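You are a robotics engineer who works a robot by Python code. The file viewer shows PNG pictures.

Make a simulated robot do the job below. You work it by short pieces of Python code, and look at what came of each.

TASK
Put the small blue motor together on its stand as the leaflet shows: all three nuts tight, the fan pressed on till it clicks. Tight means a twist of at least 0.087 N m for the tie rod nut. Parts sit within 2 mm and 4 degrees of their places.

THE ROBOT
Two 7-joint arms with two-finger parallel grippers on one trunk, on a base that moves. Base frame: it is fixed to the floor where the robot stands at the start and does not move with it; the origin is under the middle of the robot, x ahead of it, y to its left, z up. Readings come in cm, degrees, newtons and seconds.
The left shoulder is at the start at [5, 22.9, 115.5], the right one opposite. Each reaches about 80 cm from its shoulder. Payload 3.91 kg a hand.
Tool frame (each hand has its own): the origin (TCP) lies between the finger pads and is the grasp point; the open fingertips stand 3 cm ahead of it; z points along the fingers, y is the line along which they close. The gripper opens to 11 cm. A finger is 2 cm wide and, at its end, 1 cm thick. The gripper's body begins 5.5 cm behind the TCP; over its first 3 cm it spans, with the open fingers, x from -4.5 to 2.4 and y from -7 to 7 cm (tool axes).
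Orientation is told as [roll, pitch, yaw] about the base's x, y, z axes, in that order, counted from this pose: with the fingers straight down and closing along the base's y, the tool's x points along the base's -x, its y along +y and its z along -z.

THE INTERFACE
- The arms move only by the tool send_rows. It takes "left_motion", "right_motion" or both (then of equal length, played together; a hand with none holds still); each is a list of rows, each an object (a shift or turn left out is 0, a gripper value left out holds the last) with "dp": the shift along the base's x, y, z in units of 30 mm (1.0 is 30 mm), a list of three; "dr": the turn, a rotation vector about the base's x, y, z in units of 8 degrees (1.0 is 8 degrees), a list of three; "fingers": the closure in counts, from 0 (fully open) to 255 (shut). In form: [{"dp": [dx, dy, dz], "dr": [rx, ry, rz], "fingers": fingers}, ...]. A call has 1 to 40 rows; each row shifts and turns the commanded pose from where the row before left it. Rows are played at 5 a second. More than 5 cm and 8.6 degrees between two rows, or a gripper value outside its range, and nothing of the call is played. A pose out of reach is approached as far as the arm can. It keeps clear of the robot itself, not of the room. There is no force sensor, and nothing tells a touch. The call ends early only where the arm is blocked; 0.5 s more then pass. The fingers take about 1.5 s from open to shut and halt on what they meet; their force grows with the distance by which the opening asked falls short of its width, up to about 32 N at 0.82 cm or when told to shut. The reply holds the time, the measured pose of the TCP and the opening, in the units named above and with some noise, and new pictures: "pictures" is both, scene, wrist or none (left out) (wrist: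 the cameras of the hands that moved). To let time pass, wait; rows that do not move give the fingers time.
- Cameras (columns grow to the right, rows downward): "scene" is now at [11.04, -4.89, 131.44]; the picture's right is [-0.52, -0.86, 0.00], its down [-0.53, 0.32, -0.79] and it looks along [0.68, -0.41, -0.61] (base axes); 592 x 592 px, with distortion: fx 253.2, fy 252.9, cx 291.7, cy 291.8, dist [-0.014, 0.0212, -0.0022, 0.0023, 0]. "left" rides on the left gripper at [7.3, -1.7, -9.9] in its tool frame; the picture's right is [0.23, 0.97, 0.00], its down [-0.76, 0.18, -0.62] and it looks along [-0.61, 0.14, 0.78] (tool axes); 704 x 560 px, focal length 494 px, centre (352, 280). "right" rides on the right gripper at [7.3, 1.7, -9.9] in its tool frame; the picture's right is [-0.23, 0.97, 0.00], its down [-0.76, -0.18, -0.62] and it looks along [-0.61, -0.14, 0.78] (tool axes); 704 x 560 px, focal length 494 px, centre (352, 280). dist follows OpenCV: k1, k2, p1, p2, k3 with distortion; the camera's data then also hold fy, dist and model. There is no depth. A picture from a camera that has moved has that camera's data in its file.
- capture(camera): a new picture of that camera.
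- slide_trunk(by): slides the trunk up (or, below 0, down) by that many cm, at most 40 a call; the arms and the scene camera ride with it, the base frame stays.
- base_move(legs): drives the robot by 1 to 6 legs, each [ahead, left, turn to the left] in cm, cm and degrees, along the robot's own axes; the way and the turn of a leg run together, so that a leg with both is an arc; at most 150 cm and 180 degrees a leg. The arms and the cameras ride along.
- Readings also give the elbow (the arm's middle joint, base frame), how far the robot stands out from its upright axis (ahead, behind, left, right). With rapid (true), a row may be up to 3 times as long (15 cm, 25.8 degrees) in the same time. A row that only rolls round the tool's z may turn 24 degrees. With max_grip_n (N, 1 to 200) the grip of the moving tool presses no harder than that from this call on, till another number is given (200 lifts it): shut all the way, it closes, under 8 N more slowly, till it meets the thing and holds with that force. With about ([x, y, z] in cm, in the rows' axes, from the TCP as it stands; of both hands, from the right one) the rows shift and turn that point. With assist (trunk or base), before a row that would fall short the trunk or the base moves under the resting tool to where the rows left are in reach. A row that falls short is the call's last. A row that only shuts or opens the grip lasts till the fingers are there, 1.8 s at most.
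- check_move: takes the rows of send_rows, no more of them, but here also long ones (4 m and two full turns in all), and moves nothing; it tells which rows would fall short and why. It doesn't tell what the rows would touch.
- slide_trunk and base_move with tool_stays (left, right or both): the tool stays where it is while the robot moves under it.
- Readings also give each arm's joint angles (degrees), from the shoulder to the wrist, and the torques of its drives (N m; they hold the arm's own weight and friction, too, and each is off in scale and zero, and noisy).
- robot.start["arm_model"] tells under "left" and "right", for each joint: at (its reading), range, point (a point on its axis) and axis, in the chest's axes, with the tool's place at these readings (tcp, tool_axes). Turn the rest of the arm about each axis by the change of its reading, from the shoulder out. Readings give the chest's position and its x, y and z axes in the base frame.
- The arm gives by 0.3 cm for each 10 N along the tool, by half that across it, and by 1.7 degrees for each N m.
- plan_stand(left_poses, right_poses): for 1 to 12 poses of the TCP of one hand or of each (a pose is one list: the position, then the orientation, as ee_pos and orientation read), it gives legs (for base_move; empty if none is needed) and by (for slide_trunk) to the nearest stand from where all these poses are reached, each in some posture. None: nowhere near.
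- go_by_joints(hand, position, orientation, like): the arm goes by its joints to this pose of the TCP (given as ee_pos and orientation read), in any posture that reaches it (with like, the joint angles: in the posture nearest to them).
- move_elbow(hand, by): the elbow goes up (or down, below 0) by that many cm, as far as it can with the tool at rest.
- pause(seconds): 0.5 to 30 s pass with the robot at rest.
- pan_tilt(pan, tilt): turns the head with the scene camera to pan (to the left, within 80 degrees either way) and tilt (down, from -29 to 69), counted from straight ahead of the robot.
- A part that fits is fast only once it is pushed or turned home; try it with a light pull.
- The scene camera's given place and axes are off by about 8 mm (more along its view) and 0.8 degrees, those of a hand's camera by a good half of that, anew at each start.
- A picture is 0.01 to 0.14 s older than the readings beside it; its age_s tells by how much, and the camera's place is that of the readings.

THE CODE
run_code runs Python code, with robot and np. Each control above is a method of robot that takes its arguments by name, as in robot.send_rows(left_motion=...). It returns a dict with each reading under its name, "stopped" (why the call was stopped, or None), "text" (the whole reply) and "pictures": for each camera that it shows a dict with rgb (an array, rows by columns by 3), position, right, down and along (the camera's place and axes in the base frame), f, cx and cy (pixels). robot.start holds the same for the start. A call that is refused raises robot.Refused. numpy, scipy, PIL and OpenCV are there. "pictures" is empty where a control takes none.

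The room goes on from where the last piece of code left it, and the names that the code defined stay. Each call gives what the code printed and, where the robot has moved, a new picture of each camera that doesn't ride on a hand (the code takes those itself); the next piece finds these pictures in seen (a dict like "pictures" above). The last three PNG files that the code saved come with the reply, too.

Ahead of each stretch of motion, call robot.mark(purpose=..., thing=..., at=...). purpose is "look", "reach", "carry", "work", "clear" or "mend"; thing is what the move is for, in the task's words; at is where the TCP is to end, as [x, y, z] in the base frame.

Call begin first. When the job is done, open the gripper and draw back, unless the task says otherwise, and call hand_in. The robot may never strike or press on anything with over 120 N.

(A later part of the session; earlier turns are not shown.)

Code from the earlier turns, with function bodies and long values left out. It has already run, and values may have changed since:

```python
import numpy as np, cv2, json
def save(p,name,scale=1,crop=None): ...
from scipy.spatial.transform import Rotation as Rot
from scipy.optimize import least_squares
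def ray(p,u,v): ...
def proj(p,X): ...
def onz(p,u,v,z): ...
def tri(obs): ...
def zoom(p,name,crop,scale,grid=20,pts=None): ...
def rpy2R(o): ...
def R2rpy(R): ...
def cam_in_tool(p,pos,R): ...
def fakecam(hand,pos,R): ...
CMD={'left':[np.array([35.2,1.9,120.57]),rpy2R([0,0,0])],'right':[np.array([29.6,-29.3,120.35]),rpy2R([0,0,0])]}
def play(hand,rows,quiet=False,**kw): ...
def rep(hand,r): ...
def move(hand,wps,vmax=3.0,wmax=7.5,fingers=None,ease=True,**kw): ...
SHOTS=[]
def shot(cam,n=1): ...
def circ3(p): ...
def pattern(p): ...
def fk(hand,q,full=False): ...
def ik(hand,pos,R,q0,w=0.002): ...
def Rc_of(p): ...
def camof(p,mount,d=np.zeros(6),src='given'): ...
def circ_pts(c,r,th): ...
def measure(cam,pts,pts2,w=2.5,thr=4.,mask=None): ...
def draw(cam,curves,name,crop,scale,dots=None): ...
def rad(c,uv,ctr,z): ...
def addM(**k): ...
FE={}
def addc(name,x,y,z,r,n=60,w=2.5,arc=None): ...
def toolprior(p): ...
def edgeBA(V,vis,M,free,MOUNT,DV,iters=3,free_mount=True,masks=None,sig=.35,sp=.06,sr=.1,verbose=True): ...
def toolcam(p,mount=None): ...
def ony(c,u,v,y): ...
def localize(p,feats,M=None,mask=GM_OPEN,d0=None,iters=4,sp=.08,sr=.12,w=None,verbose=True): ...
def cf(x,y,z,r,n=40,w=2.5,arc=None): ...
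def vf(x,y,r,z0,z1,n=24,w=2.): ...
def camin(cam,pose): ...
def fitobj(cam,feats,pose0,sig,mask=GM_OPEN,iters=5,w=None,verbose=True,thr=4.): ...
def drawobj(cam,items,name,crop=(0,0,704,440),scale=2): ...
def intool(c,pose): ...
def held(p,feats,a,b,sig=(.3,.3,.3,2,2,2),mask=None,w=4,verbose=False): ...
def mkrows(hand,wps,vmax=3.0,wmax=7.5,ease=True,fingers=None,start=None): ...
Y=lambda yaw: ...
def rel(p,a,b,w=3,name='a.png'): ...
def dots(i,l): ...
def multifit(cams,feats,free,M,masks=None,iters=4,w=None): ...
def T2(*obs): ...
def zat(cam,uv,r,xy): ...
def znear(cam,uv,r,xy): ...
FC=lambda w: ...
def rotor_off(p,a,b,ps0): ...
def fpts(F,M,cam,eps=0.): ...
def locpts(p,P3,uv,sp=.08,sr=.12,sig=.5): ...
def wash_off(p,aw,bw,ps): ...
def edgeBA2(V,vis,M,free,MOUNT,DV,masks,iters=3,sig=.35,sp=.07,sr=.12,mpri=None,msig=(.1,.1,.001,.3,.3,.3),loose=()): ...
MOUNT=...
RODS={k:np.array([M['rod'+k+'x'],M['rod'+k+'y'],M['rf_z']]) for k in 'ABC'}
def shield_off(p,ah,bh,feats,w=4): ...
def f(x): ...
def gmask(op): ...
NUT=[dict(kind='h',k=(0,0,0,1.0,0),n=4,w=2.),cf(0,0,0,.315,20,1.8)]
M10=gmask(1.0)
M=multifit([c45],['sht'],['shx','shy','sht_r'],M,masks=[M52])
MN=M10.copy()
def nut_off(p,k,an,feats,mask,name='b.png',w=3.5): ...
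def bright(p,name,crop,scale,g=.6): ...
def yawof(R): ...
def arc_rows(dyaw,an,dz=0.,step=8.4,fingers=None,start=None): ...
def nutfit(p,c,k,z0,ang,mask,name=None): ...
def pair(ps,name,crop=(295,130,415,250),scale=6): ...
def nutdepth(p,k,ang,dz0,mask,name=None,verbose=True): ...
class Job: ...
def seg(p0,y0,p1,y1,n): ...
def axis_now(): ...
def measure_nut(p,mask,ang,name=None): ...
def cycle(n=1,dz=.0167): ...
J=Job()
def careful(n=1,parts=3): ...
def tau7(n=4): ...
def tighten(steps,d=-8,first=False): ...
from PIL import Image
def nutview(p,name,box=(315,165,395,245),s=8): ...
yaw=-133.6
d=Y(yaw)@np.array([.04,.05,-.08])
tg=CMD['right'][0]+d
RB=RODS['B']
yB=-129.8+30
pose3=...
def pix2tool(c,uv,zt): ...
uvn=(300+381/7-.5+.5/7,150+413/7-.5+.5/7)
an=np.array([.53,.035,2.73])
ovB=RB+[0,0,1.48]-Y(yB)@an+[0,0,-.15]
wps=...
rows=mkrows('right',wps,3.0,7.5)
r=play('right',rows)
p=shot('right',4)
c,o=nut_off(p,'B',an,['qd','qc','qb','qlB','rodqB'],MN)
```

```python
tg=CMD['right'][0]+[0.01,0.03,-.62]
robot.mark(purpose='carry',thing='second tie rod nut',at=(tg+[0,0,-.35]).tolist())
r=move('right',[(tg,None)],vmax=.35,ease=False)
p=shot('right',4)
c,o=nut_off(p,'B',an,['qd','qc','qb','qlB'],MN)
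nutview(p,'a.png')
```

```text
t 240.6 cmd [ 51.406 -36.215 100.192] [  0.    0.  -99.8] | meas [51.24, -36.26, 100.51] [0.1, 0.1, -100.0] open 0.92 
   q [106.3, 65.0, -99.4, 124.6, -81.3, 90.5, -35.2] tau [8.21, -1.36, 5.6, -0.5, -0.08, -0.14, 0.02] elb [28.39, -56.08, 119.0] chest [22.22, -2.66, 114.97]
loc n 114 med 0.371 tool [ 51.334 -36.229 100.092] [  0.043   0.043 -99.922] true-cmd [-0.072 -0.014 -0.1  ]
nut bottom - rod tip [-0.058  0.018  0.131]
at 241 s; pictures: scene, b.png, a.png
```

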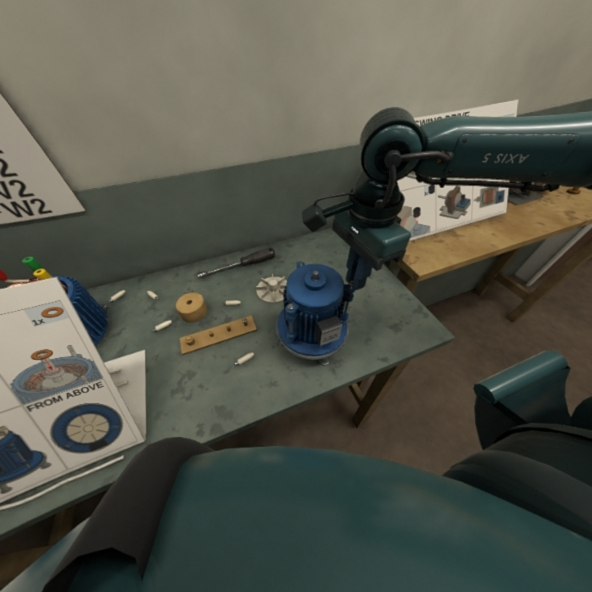

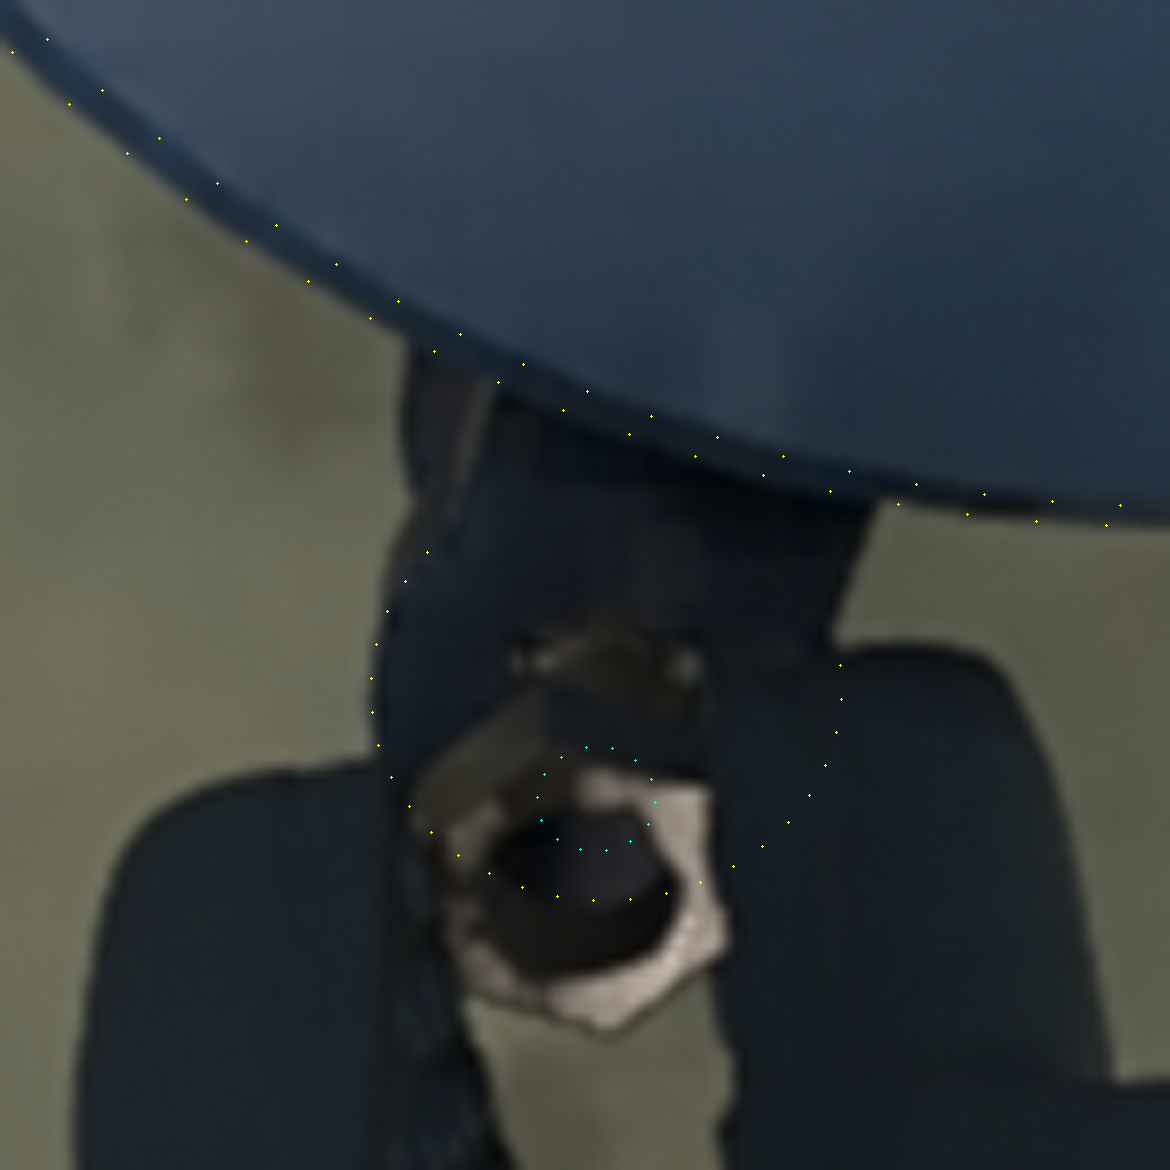

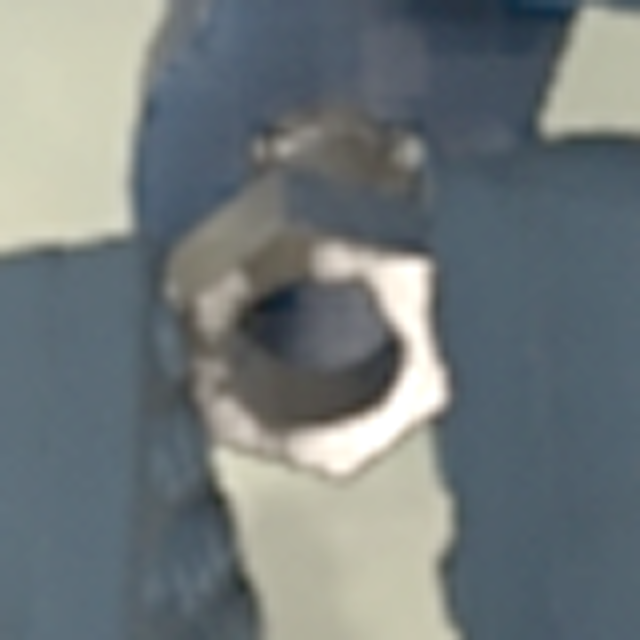

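```python
tg=CMD['right'][0]+[0.06,-.015,-.36]
robot.mark(purpose='carry',thing='second tie rod nut',at=tg.tolist())
r=play('right',[{'dp':[.06/3,-.015/3,-.06/3]},{'dp':[0,0,-.15/3]},{'dp':[0,0,-.15/3]}])
p=shot('right',4)
c,o=nut_off(p,'B',an,['qd','qc','qb','qlB'],MN)
J.k='B';J.h=.24
print(nutdepth(p,'B',(yB+90)%60,.24,M10,'a.png'))
```

```text
t 241.4 cmd [ 51.466 -36.23   99.832] [  0.    0.  -99.8] | meas [51.57, -36.3, 100.2] [0.0, 0.1, -100.1] open 0.92 
   q [105.8, 64.8, -99.6, 124.4, -81.7, 90.0, -35.2] tau [8.41, -1.55, 5.7, -0.62, -0.07, -0.11, 0.06] elb [28.56, -56.11, 118.66] chest [22.23, -2.66, 114.97]
loc n 93 med 0.629 tool [ 51.431 -36.055  99.945] [  0.036   0.107 -99.97 ] true-cmd [-0.035  0.176  0.113]
nut bottom - rod tip [ 0.04   0.196 -0.016]
nut top over tip 0.250 angle 46.5 med 0.30 in tool [ 0.383 -0.021  2.948]
(array([ 51.446, -35.836,   0.25 ,  46.526]), array([ 0.383, -0.021,  2.948]))
at 241 s; pictures: scene, b.png, a.png
```

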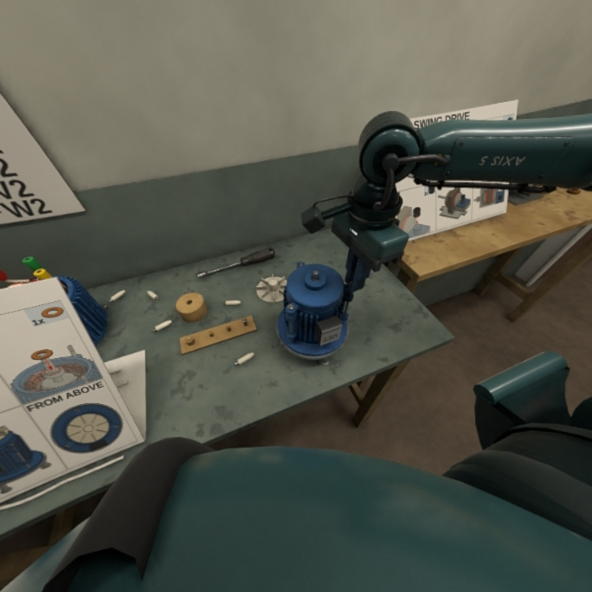

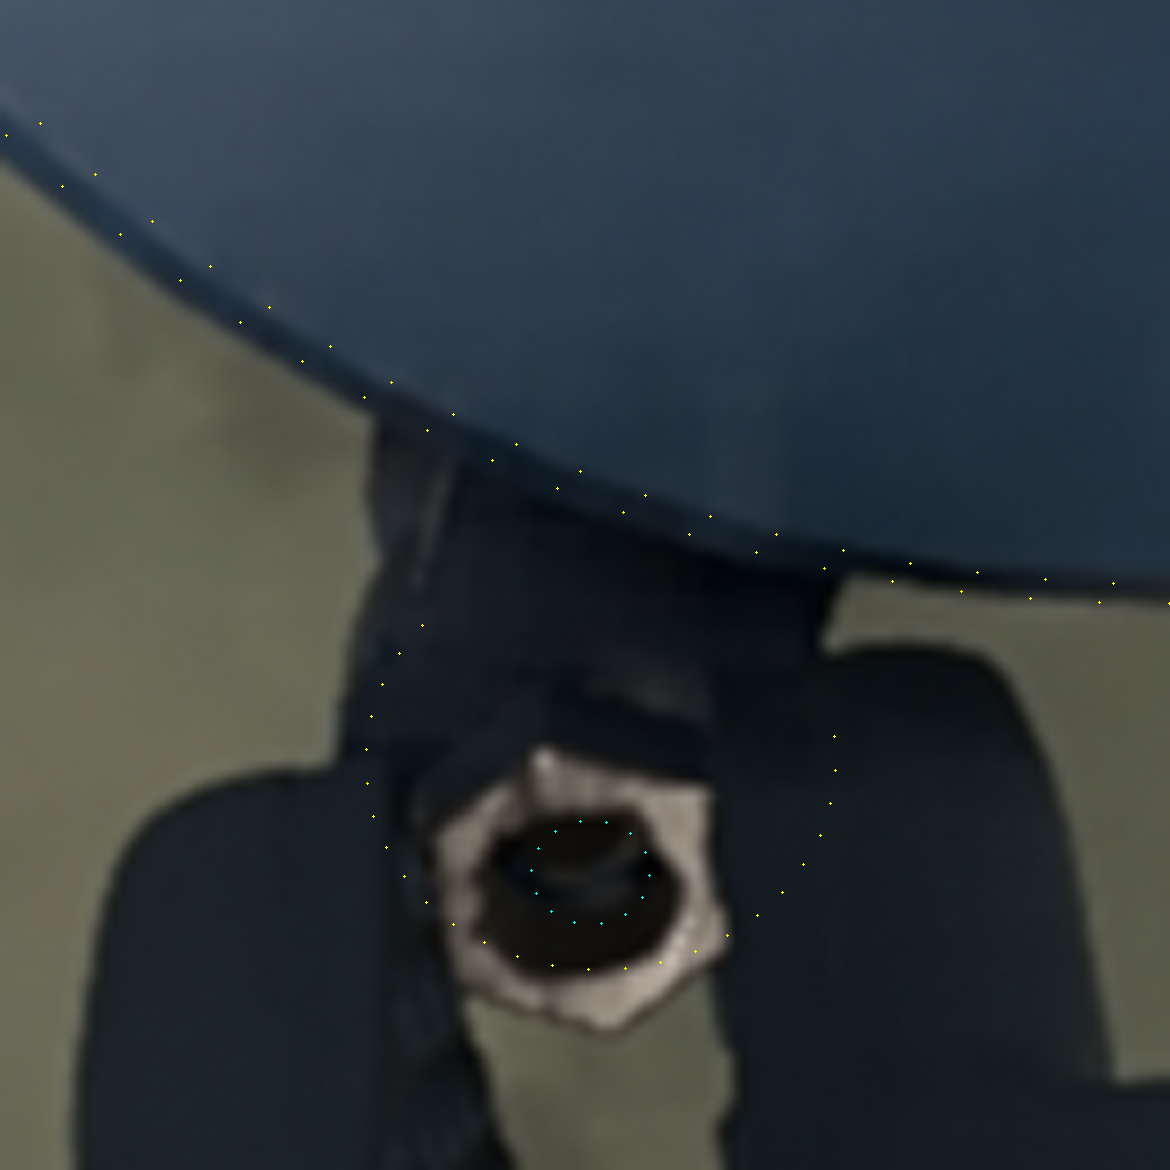

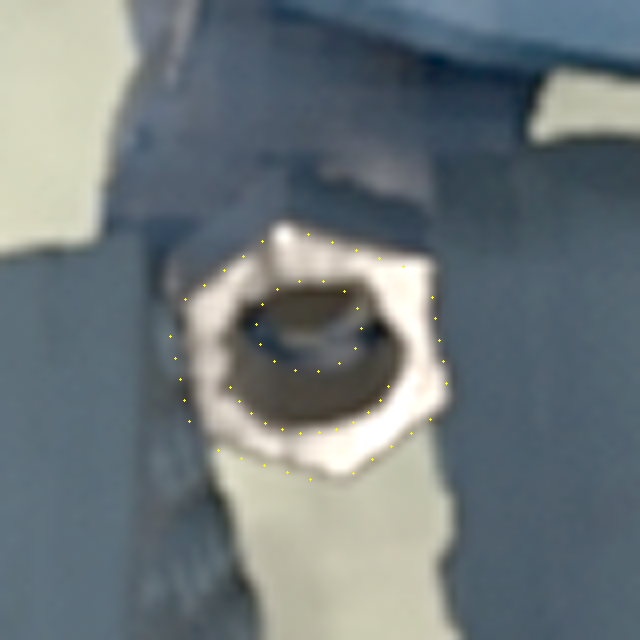

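```python
for k in ['qd','qc','qb','qlB']: print(k,FE[k])
p=shot('right',8)
for w in (5,7):
    c,o=nut_off(p,'B',an,['qd','qc','qb','qlB'],MN,w=w)
c2=dict(c);c2['rgb']=np.clip((c['rgb']/140.)**.7*255,0,255).astype(np.uint8)
draw(c2,[fpts(FE[n],M,c) for n in ['qd','qc','qb','qlB']],'c.png',(180,0,680,260),3)
```

```text
qd {'kind': 'c', 'k': ('qx', 'qy', 'qd_z', 'qd_r'), 'n': 140, 'w': 1.6, 'arc': None}
qc {'kind': 'c', 'k': ('qx', 'qy', 'qc_z', 'qc_r'), 'n': 140, 'w': 1.6, 'arc': None}
qb {'kind': 'c', 'k': ('qx', 'qy', 'qb_z', 'qb_r'), 'n': 50, 'w': 1.6, 'arc': None}
qlB {'kind': 'c', 'k': ('qBx', 'qBy', 'ql_z', 'ql_r'), 'n': 26, 'w': 1.8, 'arc': (115.19999999999999, 345.2)}
loc n 113 med 0.371 tool [ 51.479 -36.189  99.745] [  0.004   0.058 -99.962] true-cmd [ 0.013  0.041 -0.087]
nut bottom - rod tip [ 0.085  0.059 -0.216]
loc n 113 med 0.371 tool [ 51.479 -36.189  99.745] [  0.004   0.058 -99.962] true-cmd [ 0.013  0.041 -0.087]
nut bottom - rod tip [ 0.085  0.059 -0.216]
at 241 s; pictures: b.png, c.png
```

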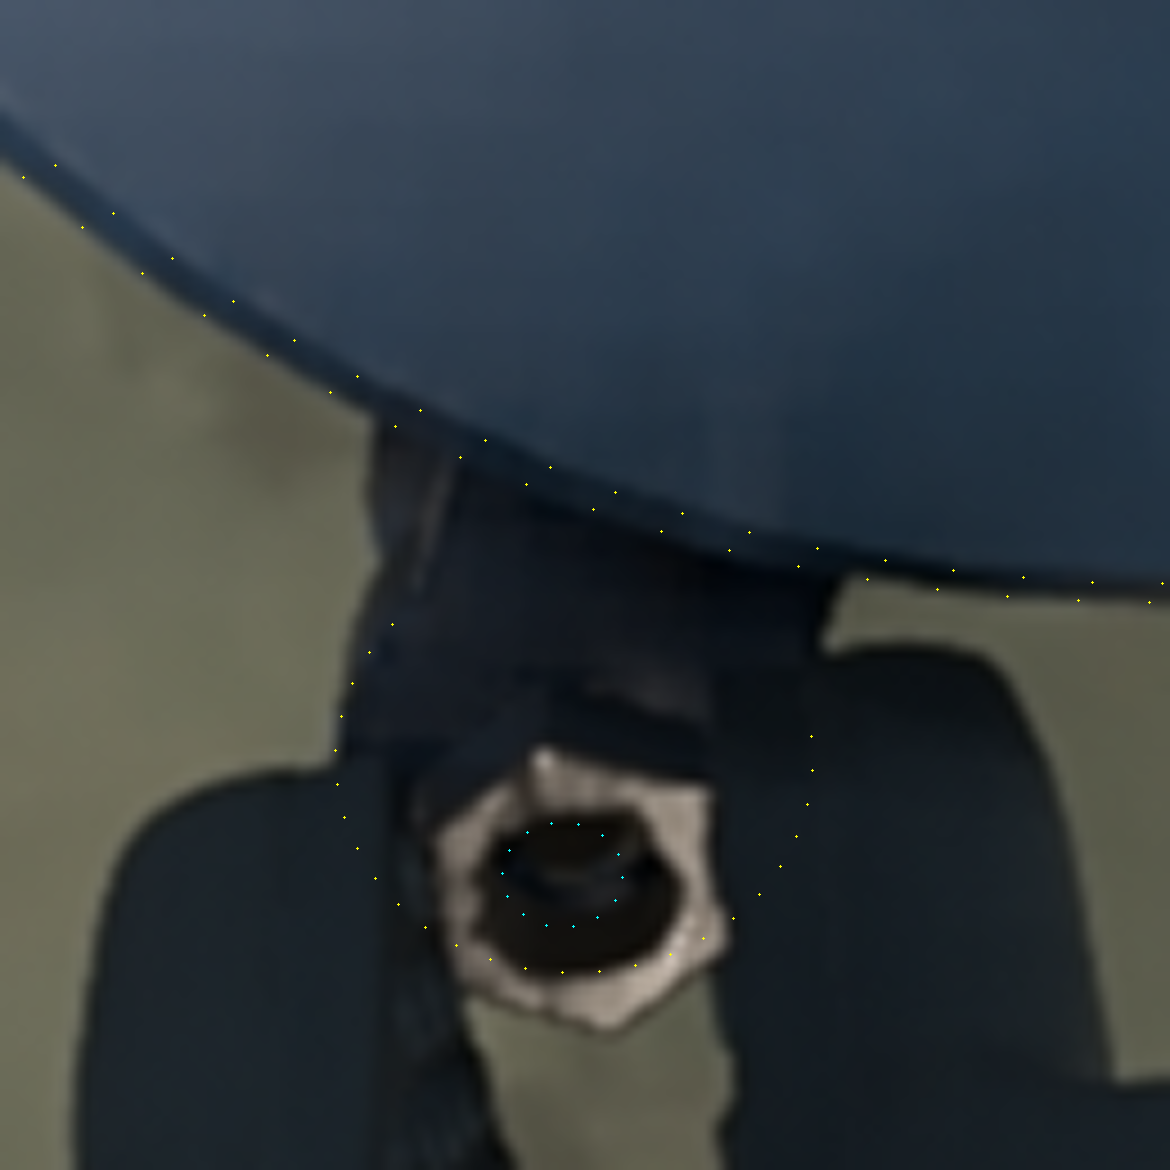

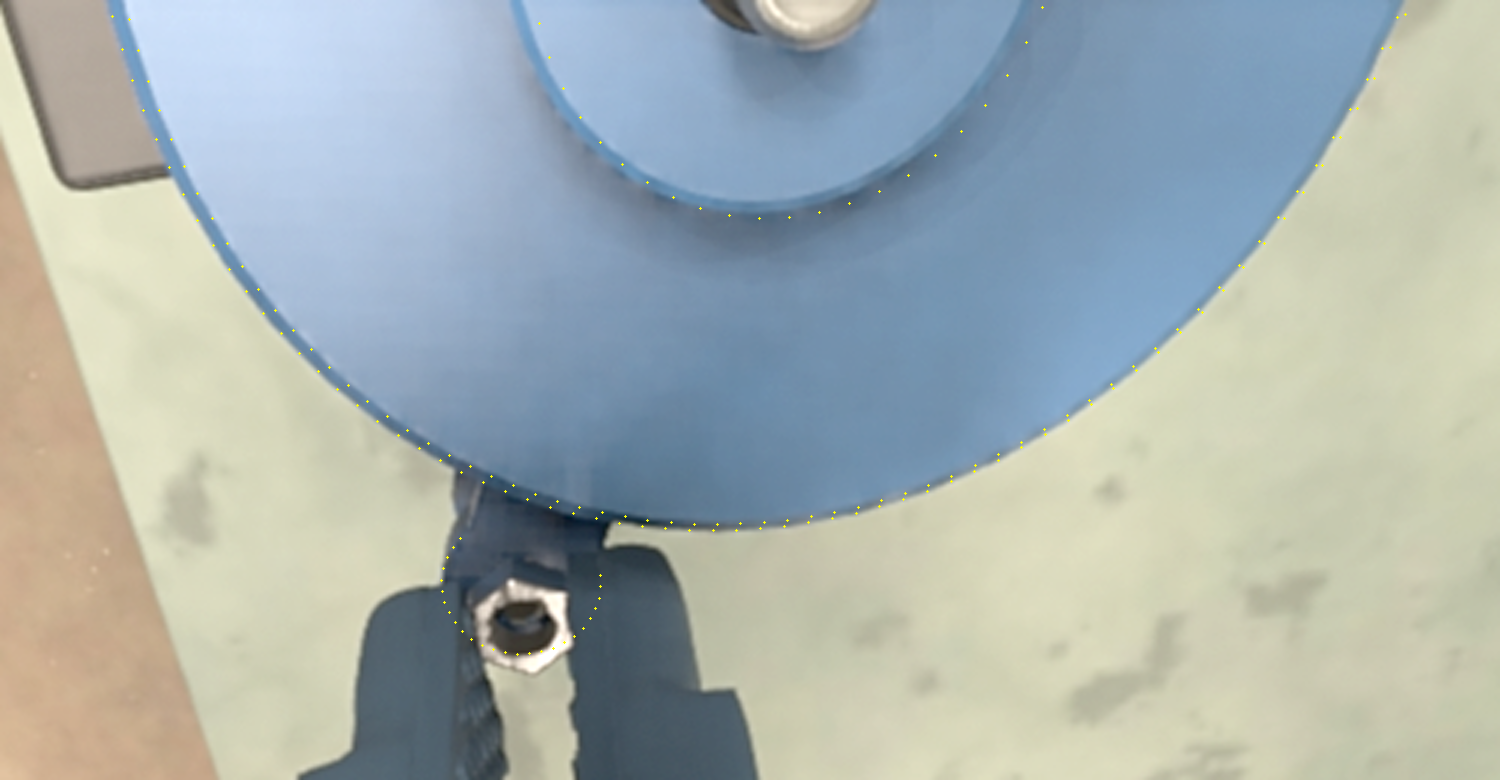

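```python
for i,s in enumerate(SHOTS):
    if s['cam']=='right' and abs(s['cmd'][0][2]-100.2)<1.2 and i<len(SHOTS) and (i>len(SHOTS)-6 or s['cmd'][0][2]>99.83): print(i,s['cmd'][0],R2rpy(s['cmd'][1]))
```

```text
8 [ 74.2 -51.8 100. ] [   0.     0.  -174.6]
35 [ 55.69 -30.9   99.95] [  0.   0. -14.]
44 [ 55.63 -30.87 101.25] [  0.   0. -14.]
51 [ 55.665 -30.805 101.3  ] [  0.     0.   107.78]
52 [ 55.66 -30.81  99.95] [  0.     0.   107.78]
57 [ 54.143 -24.085 101.019] [  0.     0.   130.16]
58 [ 54.156 -24.096 100.219] [  0.     0.   130.16]
59 [ 54.086 -24.046 100.189] [  0.     0.   130.16]
66 [ 54.023 -24.106  99.867] [  0.     0.   136.16]
67 [ 54.576 -23.935  99.85 ] [ 0.    0.   76.16]
68 [ 54.023 -24.106  99.85 ] [  0.     0.   136.16]
69 [ 54.576 -23.935  99.834] [ 0.    0.   76.16]
70 [ 54.016 -24.111  99.834] [  0.     0.   136.16]
125 [ 51.396 -36.245 100.812] [  0.    0.  -99.8]
126 [ 51.406 -36.215 100.192] [  0.    0.  -99.8]
127 [ 51.466 -36.23   99.832] [  0.    0.  -99.8]
128 [ 51.466 -36.23   99.832] [  0.    0.  -99.8]
at 241 s; pictures: none, as the robot has not moved
```

```python
def nv(p,s=5,box=(315,155,395,235),gain=None):
    im=p['rgb'].astype(float);x0,y0,x1,y1=box
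    g=gain or np.percentile(im[165:240,320:390],90)
    im=np.clip((im/g)**.6*255,0,255).astype(np.uint8)[y0:y1,x0:x1]
    return cv2.resize(im,None,fx=s,fy=s,interpolation=cv2.INTER_CUBIC)
A=np.hstack([nv(SHOTS[i]) for i in (57,59,60,61)]);B=np.hstack([nv(SHOTS[i]) for i in (125,126,127,128)])
Image.fromarray(np.vstack([A,B])).save('a.png')
for i in range(57,67): print(i,SHOTS[i]['cmd'][0],R2rpy(SHOTS[i]['cmd'][1]))
```

```text
57 [ 54.143 -24.085 101.019] [  0.     0.   130.16]
58 [ 54.156 -24.096 100.219] [  0.     0.   130.16]
59 [ 54.086 -24.046 100.189] [  0.     0.   130.16]
60 [ 54.026 -24.026  99.829] [  0.     0.   130.16]
61 [ 54.582 -23.953  99.829] [ 0.    0.   70.16]
62 [ 54.582 -23.953  99.829] [ 0.    0.   70.16]
63 [ 54.026 -24.026  99.829] [  0.     0.   130.16]
64 [ 54.026 -24.026  99.579] [  0.     0.   130.16]
65 [ 54.527 -23.934  99.579] [ 0.    0.   76.16]
66 [ 54.023 -24.106  99.867] [  0.     0.   136.16]
at 241 s; pictures: a.png
```

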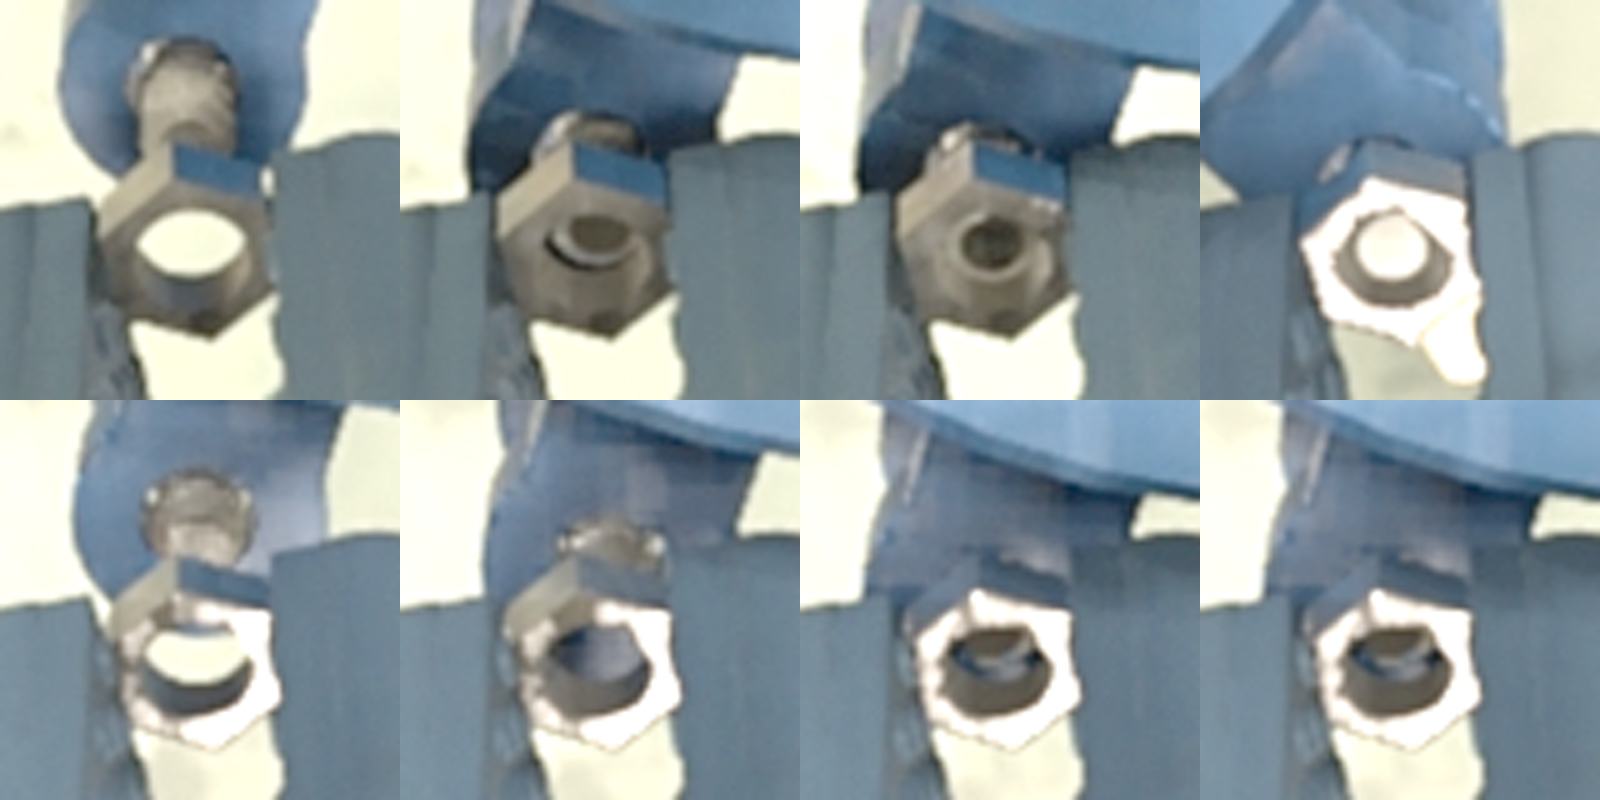

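```python
for i in range(49,58): print(i,SHOTS[i]['cam'],SHOTS[i].get('cmd',[None])[0])
def br(p,g=150): return np.clip((p['rgb']/g)**.7*255,0,255).astype(np.uint8)
ims=[br(SHOTS[i])[:400] for i in (53,54,55,56,57,125) if SHOTS[i]['cam']=='right']
while len(ims)<6: ims.append(ims[-1]*0)
Image.fromarray(np.vstack([np.hstack(ims[:2]),np.hstack(ims[2:4]),np.hstack(ims[4:6])])).save('a.png')
ps=shot('scene',8)
im=cv2.resize(br(ps)[245:375,260:375],None,fx=9,fy=9,interpolation=cv2.INTER_CUBIC);Image.fromarray(im).save('b.png')
print({k:round(float(v),3) for k,v in M.items()})
```

```text
49 right [ 55.72 -30.85 104.3 ]
50 right [ 55.65  -30.865 102.45 ]
51 right [ 55.665 -30.805 101.3  ]
52 right [ 55.66 -30.81  99.95]
53 right [ 55.7 -30.8 104.6]
54 right [ 69.05  -12.225  87.827]
55 right [ 68.947 -12.169  84.95 ]
56 right [ 68.947 -12.169  84.95 ]
57 right [ 54.143 -24.085 101.019]
{'bx': 55.613, 'by': -30.819, 'boss_z': 86.084, 'boss_ro': 2.104, 'boss_ri': 1.498, 'ring_z': 86.676, 'ring_ro': 4.367, 'ring_ri': 3.973, 'fl_z': 85.043, 'fl_r': 7.3, 'rod_r': 0.263, 'rod_z': 96.61, 'rodAx': 54.484, 'rodAy': -24.53, 'rodBx': 51.521, 'rodBy': -35.729, 'rodCx': 61.786, 'rodCy': -32.452, 'sx': 73.496, 'sy': -51.603, 'rim_z': 88.636, 'rim_ro': 5.189, 'rim_ri': 4.54, 'lug_zt': 87.671, 'lug_zb': 81.673, 'lug_ro': 0.835, 'lug_ri': 0.314, 'lugAx': 76.679, 'lugAy': -57.128, 'lugBx': 75.634, 'lugBy': -45.598, 'lugCx': 67.128, 'lugCy': -52.184, 'hx': 53.912, 'hy': -49.936, 'hb_z': 83.048, 'hb_ro': 1.828, 'hb_ri': 0.648, 'hl_z': 80.867, 'hl_ri': 0.329, 'hl_ro': 0.82, 'hl1x': 49.008, 'hl1y': -45.832, 'hl2x': 59.697, 'hl2y': -47.211, 'hl3x': 52.275, 'hl3y': -56.107, 'fx': 73.092, 'fy': -32.276, 'fh_z': 82.362, 'fh_r': 1.057, 'fd_z': 79.874, 'fd_r': 4.602, 'sh_z': 86.3, 'sh_r': 5.062, 'rx': 78.645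, 'ry': -12.172, 'rt_z': 98.419, 'rt_r': 0.42, 'rb_z': 94.942, 'rb_ro': 1.297, 'rb_ri': 0.888, 'rc_z': 91.5, 'rc_r': 2.692, 'rc_zb': 86.883, 'blk_z': 83.571, 'blk_r': 3.234, 'blk_x': 78.644, 'blk_y': -12.103, 'rs1': 0.5, 'rs2': 0.498, 'wx': 70.484, 'wy': -8.19, 'w_z': 81.66, 'w_ro': 1.308, 'w_ri': 0.427, 'hd_z': 81.885, 'hd_r': 4.906, 'hc_z': 81.734, 'hc_r': 5.078, 'hbb_z': 81.983, 'hbb_r': 1.858, 's2x': 55.678, 's2y': -30.838, 'rim2_z': 95.217, 'lug2_z': 94.233, 'rf_z': 96.752, 'rf_r': 0.203, 'n_z': 82.127, 'n_af': 1.015, 'n_ri': 0.322, 'l2Ax': 54.551, 'l2Ay': -24.545, 'l2Bx': 51.565, 'l2By': -35.754, 'l2Cx': 61.839, 'l2Cy': -32.474, 'n1x': 69.168, 'n1y': -12.711, 'n1a': 16.256, 'n2x': 68.146, 'n2y': -16.577, 'n2a': 16.007, 'n3x': 67.117, 'n3y': -20.437, 'n3a': 15.587, 'bh_r': 0.64, 'thr_r': 0.293, 'qx': 55.671, 'qy': -30.831, 'qd_z': 97.044, 'qd_r': 4.912, 'qc_z': 96.8, 'qc_r': 5.1, 'qb_z': 98.196, 'qb_r': 1.807, 'ql_z': 96.025, 'ql_r': 0.836, 'shx': 55.635, 'shy': -30.832, 'sht_z': 99.75, 'sht_r': 0.374, 'qAx': 54.554, 'qAy': -24.53, 'qBx': 51.562, 'qBy': -35.738, 'qCx': 61.855, 'qCy': -32.482}
at 241 s; pictures: a.png, b.png
```

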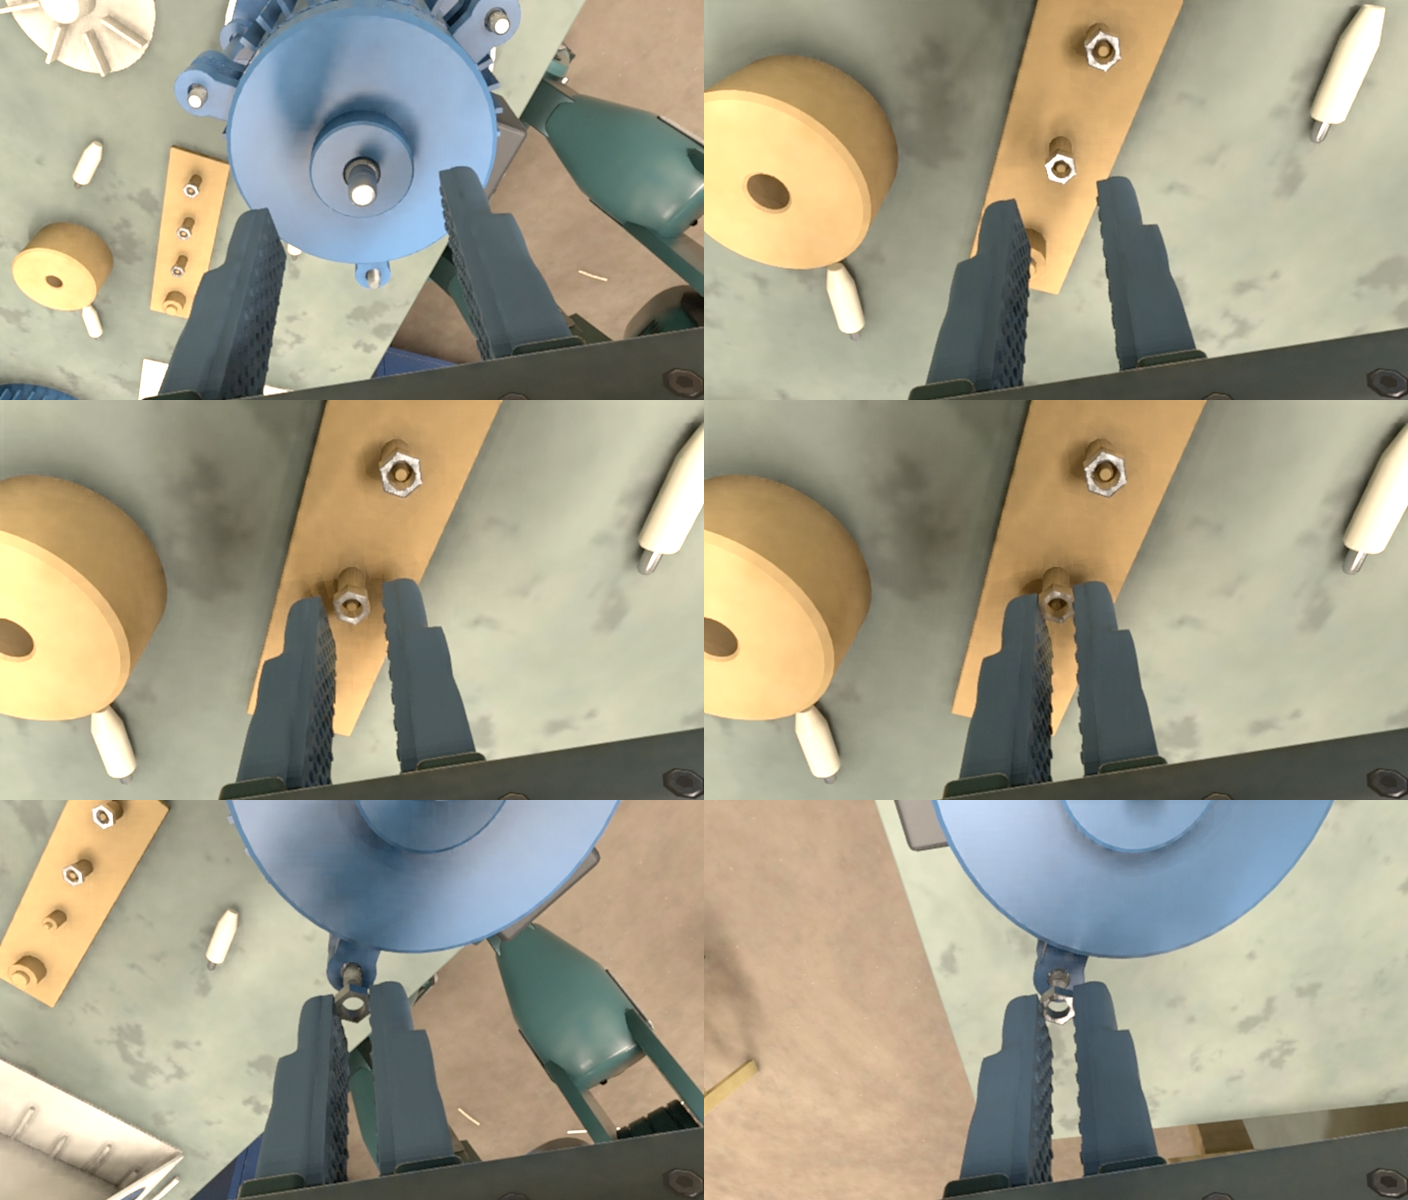

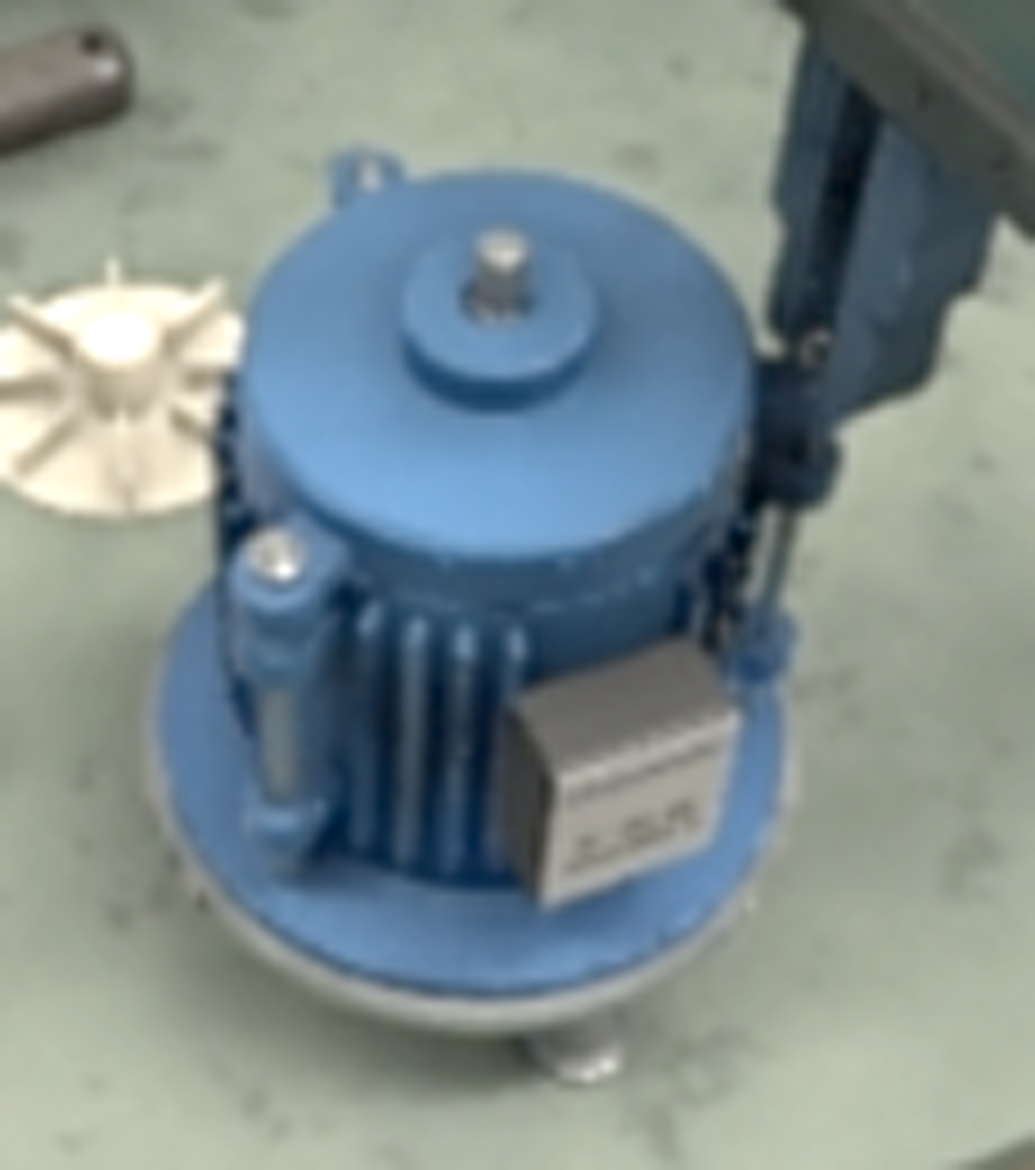

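```python
print([(i,s['cam']) for i,s in enumerate(SHOTS) if s['cam']!='right'])
qc_=np.array([M['qx'],M['qy'],95.2])
def Fo(nm):
    F=dict(FE[nm]);k=[M[a] if isinstance(a,str) else a for a in F['k']];k[0]-=qc_[0];k[1]-=qc_[1];k[2]-=qc_[2];F['k']=tuple(k);return F
SHF=lambda names:[Fo(n) for n in names]
for i in [57,59,66,70]+list(range(76,122,4))+[125,126,128]:
    s=SHOTS[i]
    if s['cam']!='right': continue
    c=camof(s,MOUNT,toolprior(s));k='B' if i>=125 else 'A'
    ps_=fitobj(c,SHF(['qd','qc','qb','ql'+k]),[*qc_,0,0,0],[.15,.15,.3,3,3,.5],mask=gmask(1.5) if i<125 else MN,w=5,iters=6,verbose=False,thr=2.)
    print(i,R2rpy(s['cmd'][1])[2].round(0),(ps_-np.r_[qc_,0,0,0]).round(2))
```

```text
[(0, 'left'), (1, 'scene'), (2, 'scene'), (4, 'left'), (10, 'scene'), (31, 'scene'), (129, 'scene')]
57 130.0 [ 0.02  0.04  0.03 -0.24 -1.49 -0.02]
59 130.0 [-0.08  0.12  0.1  -0.72 -1.22  0.03]
66 136.0 [-0.09 -0.07  0.05 -0.48 -0.98  0.01]
70 136.0 [-0.1   0.08  0.   -0.5  -0.88 -0.06]
76 136.0 [-0.1  -0.01 -0.03 -0.57 -0.67  0.09]
80 136.0 [-0.03 -0.    0.02 -0.37 -0.87  0.02]
84 136.0 [-0.09 -0.02  0.09 -0.47 -0.62  0.05]
88 136.0 [-0.04 -0.03  0.07 -0.56 -0.77 -0.05]
92 136.0 [-0.11  0.   -0.04 -0.45 -0.9  -0.05]
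96 136.0 [-0.05  0.   -0.11 -0.47 -0.81 -0.  ]
100 136.0 [-0.09  0.02 -0.12 -0.59 -0.71 -0.07]
104 136.0 [ 0.02  0.07 -0.06 -0.4  -0.75 -0.04]
108 136.0 [-0.05  0.09 -0.1  -0.42 -0.88  0.08]
112 111.0 [-0.04  0.16  0.08 -3.11 -1.2  -0.13]
116 79.0 [-0.01  0.07  0.11 -3.62  0.07  0.2 ]
120 120.0 [-0.07  0.1   0.21 -3.8  -0.68 -0.12]
125 -100.0 [-0.1   0.    0.14 -3.13 -0.52  0.34]
126 -100.0 [-0.06 -0.05  0.08 -3.02 -0.46  0.33]
128 -100.0 [-0.11 -0.05  0.07 -3.07 -0.46  0.21]
at 241 s; pictures: none, as the robot has not moved
```

```python
def shield_pose(s,k,mask,p0=None):
    c=camof(s,MOUNT,toolprior(s))
    return fitobj(c,SHF(['qd','qc','qb','ql'+k]),[*qc_,0,0,0] if p0 is None else p0,[.15,.15,.3,3,3,.5],mask=mask,w=5,iters=6,verbose=False,thr=2.),c
for i in range(100,122):
    s=SHOTS[i]
    ps_,c=shield_pose(s,'A',gmask(1.5))
    print(i,R2rpy(s['cmd'][1])[2].round(0),s['cmd'][0][2].round(2),(ps_-np.r_[qc_,0,0,0]).round(2))
ims=[br(SHOTS[i])[:300,150:600] for i in (106,107,108,109,110,111,112,113,118)]
Image.fromarray(np.vstack([np.hstack(ims[:3]),np.hstack(ims[3:6]),np.hstack(ims[6:9])])).save('a.png')
```

```text
100 136.0 99.42 [-0.09  0.02 -0.12 -0.59 -0.71 -0.07]
101 76.0 99.4 [ 0.05  0.12 -0.09  0.1  -0.08  0.35]
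102 136.0 99.4 [-0.05  0.07 -0.06 -0.56 -0.75  0.06]
103 76.0 99.38 [ 0.09  0.11 -0.14 -0.71  0.42  0.39]
104 136.0 99.38 [ 0.02  0.07 -0.06 -0.4  -0.75 -0.04]
105 136.0 99.37 [-0.01  0.04 -0.02 -0.42 -0.76  0.07]
106 136.0 99.37 [-0.08 -0.   -0.07 -0.36 -0.79 -0.04]
107 136.0 99.37 [-0.05  0.05 -0.03 -0.29 -0.75  0.04]
108 136.0 99.37 [-0.05  0.09 -0.1  -0.42 -0.88  0.08]
109 136.0 99.37 [ 0.02  0.05  0.02 -1.1  -1.02 -0.12]
110 136.0 99.37 [-0.01  0.1   0.07 -2.35 -0.99 -0.15]
111 96.0 99.37 [-0.01  0.09  0.15 -3.31  0.05  0.09]
112 111.0 99.27 [-0.04  0.16  0.08 -3.11 -1.2  -0.13]
113 103.0 99.27 [-0.01  0.01  0.19 -2.7  -0.63  0.3 ]
114 95.0 99.27 [-0.01  0.08  0.14 -3.34  0.17  0.18]
115 87.0 99.27 [-0.05  0.06  0.14 -3.3   0.37  0.29]
116 79.0 99.27 [-0.01  0.07  0.11 -3.62  0.07  0.2 ]
117 79.0 99.27 [-0.01  0.07  0.12 -3.54  0.15  0.25]
118 136.0 99.37 [-0.04  0.12  0.21 -3.31 -0.96  0.12]
119 128.0 99.36 [-0.13  0.03  0.23 -3.58 -0.96  0.08]
120 120.0 99.36 [-0.07  0.1   0.21 -3.8  -0.68 -0.12]
121 112.0 99.35 [-0.03  0.02  0.19 -3.13 -0.41  0.22]
at 241 s; pictures: a.png
```

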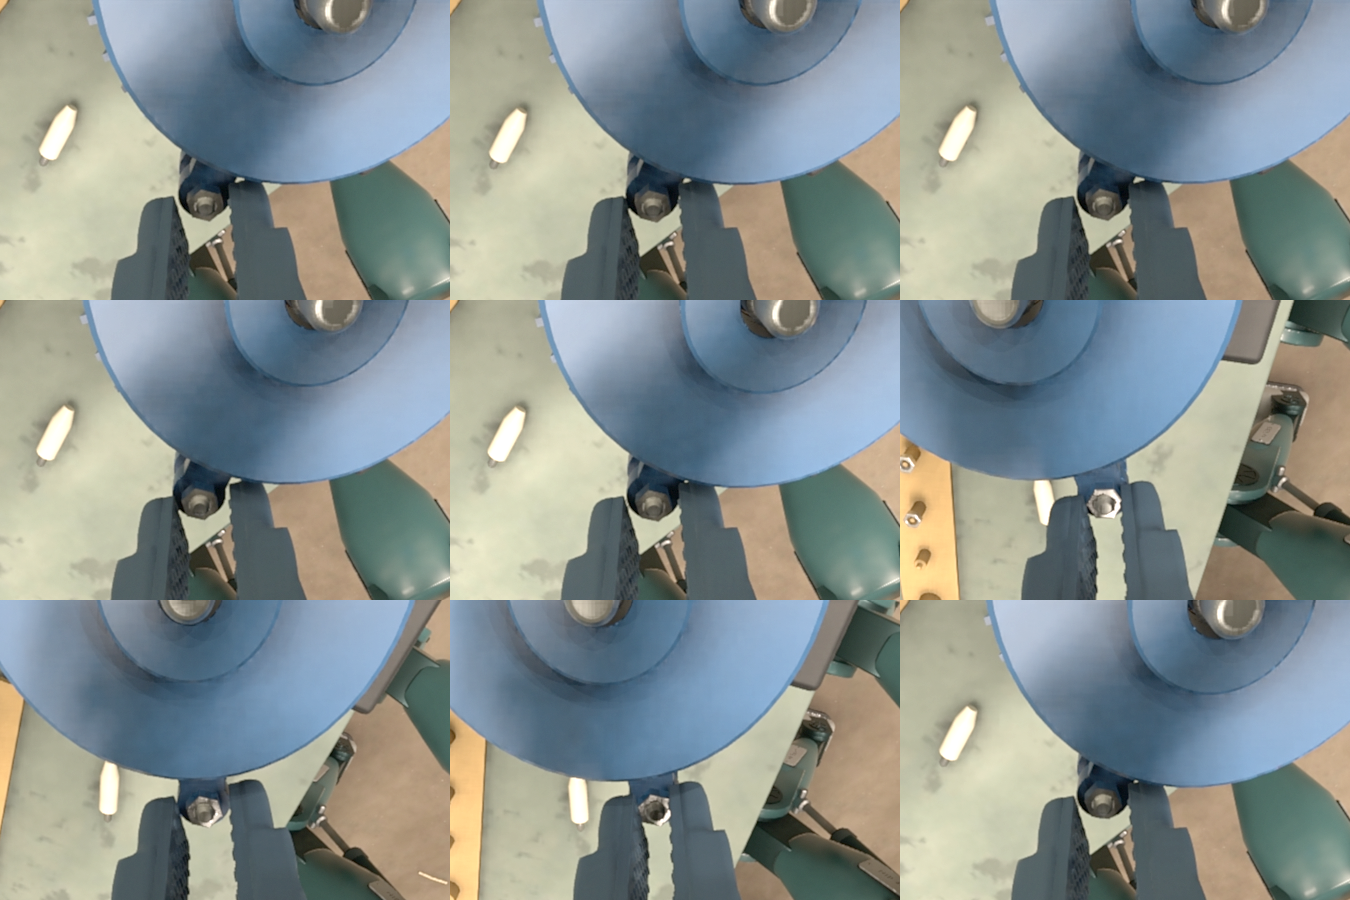

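```python
def tilt_pose(th,k='A',rp=5.15):
    a=np.radians({'A':100.16,'B':230.2,'C':345.19}[k]);u=np.array([np.cos(a),np.sin(a),0]);ax=np.cross([0,0,1],u)
    rv=ax*np.radians(th);pv=qc_+rp*u;R=Rot.from_rotvec(rv).as_matrix()
    return np.r_[pv+R@(qc_-pv),np.degrees(rv)]
def loc_tilt(p,k,mask,th0=2.7,sth=.4,pk='A',w=5,name=None,sp=.15):
    feats=SHF(['qd','qc','qb','ql'+k]);pri=toolprior(p);x=np.r_[pri,th0]
    def cm(x):
        c=camof(p,MOUNT,x[:6]);c['f32']=p['rgb'].astype(np.float32) if 'f32' not in c else c['f32'];return c,camin(c,tilt_pose(x[6],pk))
    for it in range(6):
        c0,c=cm(x);data=[]
        for F in feats:
            q,n,ok=measure(c,fpts(F,{},c),fpts(F,{},c,.01),(w if it<2 else F['w']),mask=mask,thr=2.)
            if ok.any(): data.append((F,q[ok],n[ok],ok))
        sg=1.5 if it<2 else .35
        def res(x):
            c=camin(camof(p,MOUNT,x[:6]),tilt_pose(x[6],pk))
            return np.concatenate([((np.atleast_2d(proj(c,fpts(F,{},c)[ok]))-q)*n).sum(1) for F,q,n,ok in data])
        def f(x):
            r=res(x)/sg;return np.r_[.6*np.sign(r)*np.sqrt(np.log1p(r*r)),(x[:3]-pri[:3])/sp,(x[3:6]-pri[3:])/.12,(x[6]-th0)/sth]
        x=least_squares(f,x,x_scale=.1).x
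    c0,c=cm(x)
    print('tilt %.2f med %.2f'%(x[6],np.median(abs(res(x)))),'tool',c0['tool'][0],'true-cmd',c0['tool'][0]-p['cmd'][0])
    return c0,x[6]
for i in (125,126,128):
    c,th=loc_tilt(SHOTS[i],'B',MN)
    print('nut bottom - tip',c['tool'][0]+c['tool'][1]@(an+[0,0,.48])-RODS['B'])
c2=dict(c);c2['rgb']=br(c,120)
draw(c2,[(fpts(FE['rodfB'],M,c),(0,255,255))],'a.png',(315,165,395,245),8)
```

```text
tilt 3.08 med 0.19 tool [ 51.372 -36.294 100.984] true-cmd [-0.024 -0.049  0.172]
nut bottom - tip [-0.012 -0.047  1.023]
tilt 2.96 med 0.17 tool [ 51.354 -36.194 100.492] true-cmd [-0.052  0.021  0.301]
nut bottom - tip [-0.033  0.056  0.532]
tilt 2.99 med 0.16 tool [ 51.505 -36.17  100.132] true-cmd [0.039 0.061 0.3  ]
nut bottom - tip [0.116 0.082 0.171]
at 241 s; pictures: a.png
```

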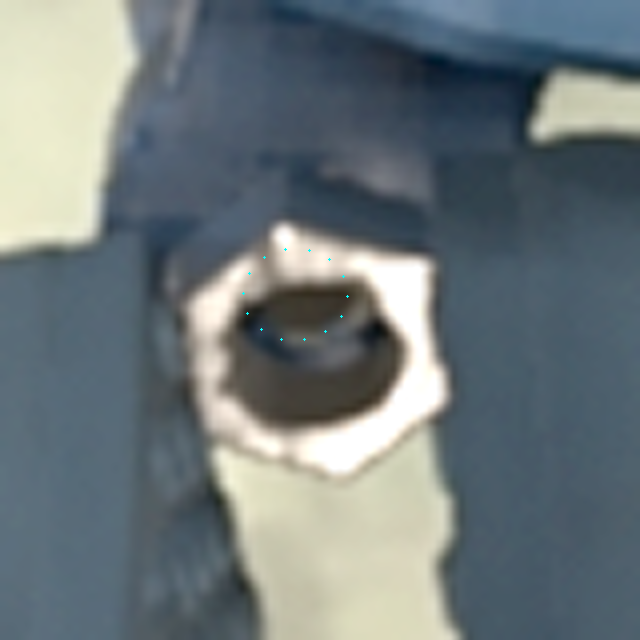

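```python
tg=CMD['right'][0]+[-.04,-.04,-.3]
robot.mark(purpose='carry',thing='second tie rod nut',at=tg.tolist())
r=play('right',[{'dp':[-.04/3,-.04/3,-.06/3]},{'dp':[0,0,-.12/3]},{'dp':[0,0,-.12/3]}])
p=shot('right',6)
c,th=loc_tilt(p,'B',MN,th0=3.0)
print('nut bottom - tip',c['tool'][0]+c['tool'][1]@(an+[0,0,.48])-RODS['B'])
c2=dict(c);c2['rgb']=br(c,120)
draw(c2,[(fpts(FE['rodfB'],M,c),(0,255,255))],'a.png',(315,165,395,245),8)
```

```text
t 242.2 cmd [ 51.426 -36.27   99.532] [  0.    0.  -99.8] | meas [51.37, -36.28, 99.97] [0.1, 0.2, -100.1] open 0.92 
   q [105.5, 65.1, -99.7, 124.6, -82.2, 89.7, -35.3] tau [7.72, -0.86, 5.32, -0.55, -0.24, 0.39, -0.04] elb [28.43, -55.9, 118.57] chest [22.23, -2.64, 114.97]
tilt 3.02 med 0.15 tool [ 51.439 -36.225  99.893] true-cmd [0.013 0.046 0.361]
nut bottom - tip [ 0.056  0.026 -0.068]
at 242 s; pictures: scene, a.png
```

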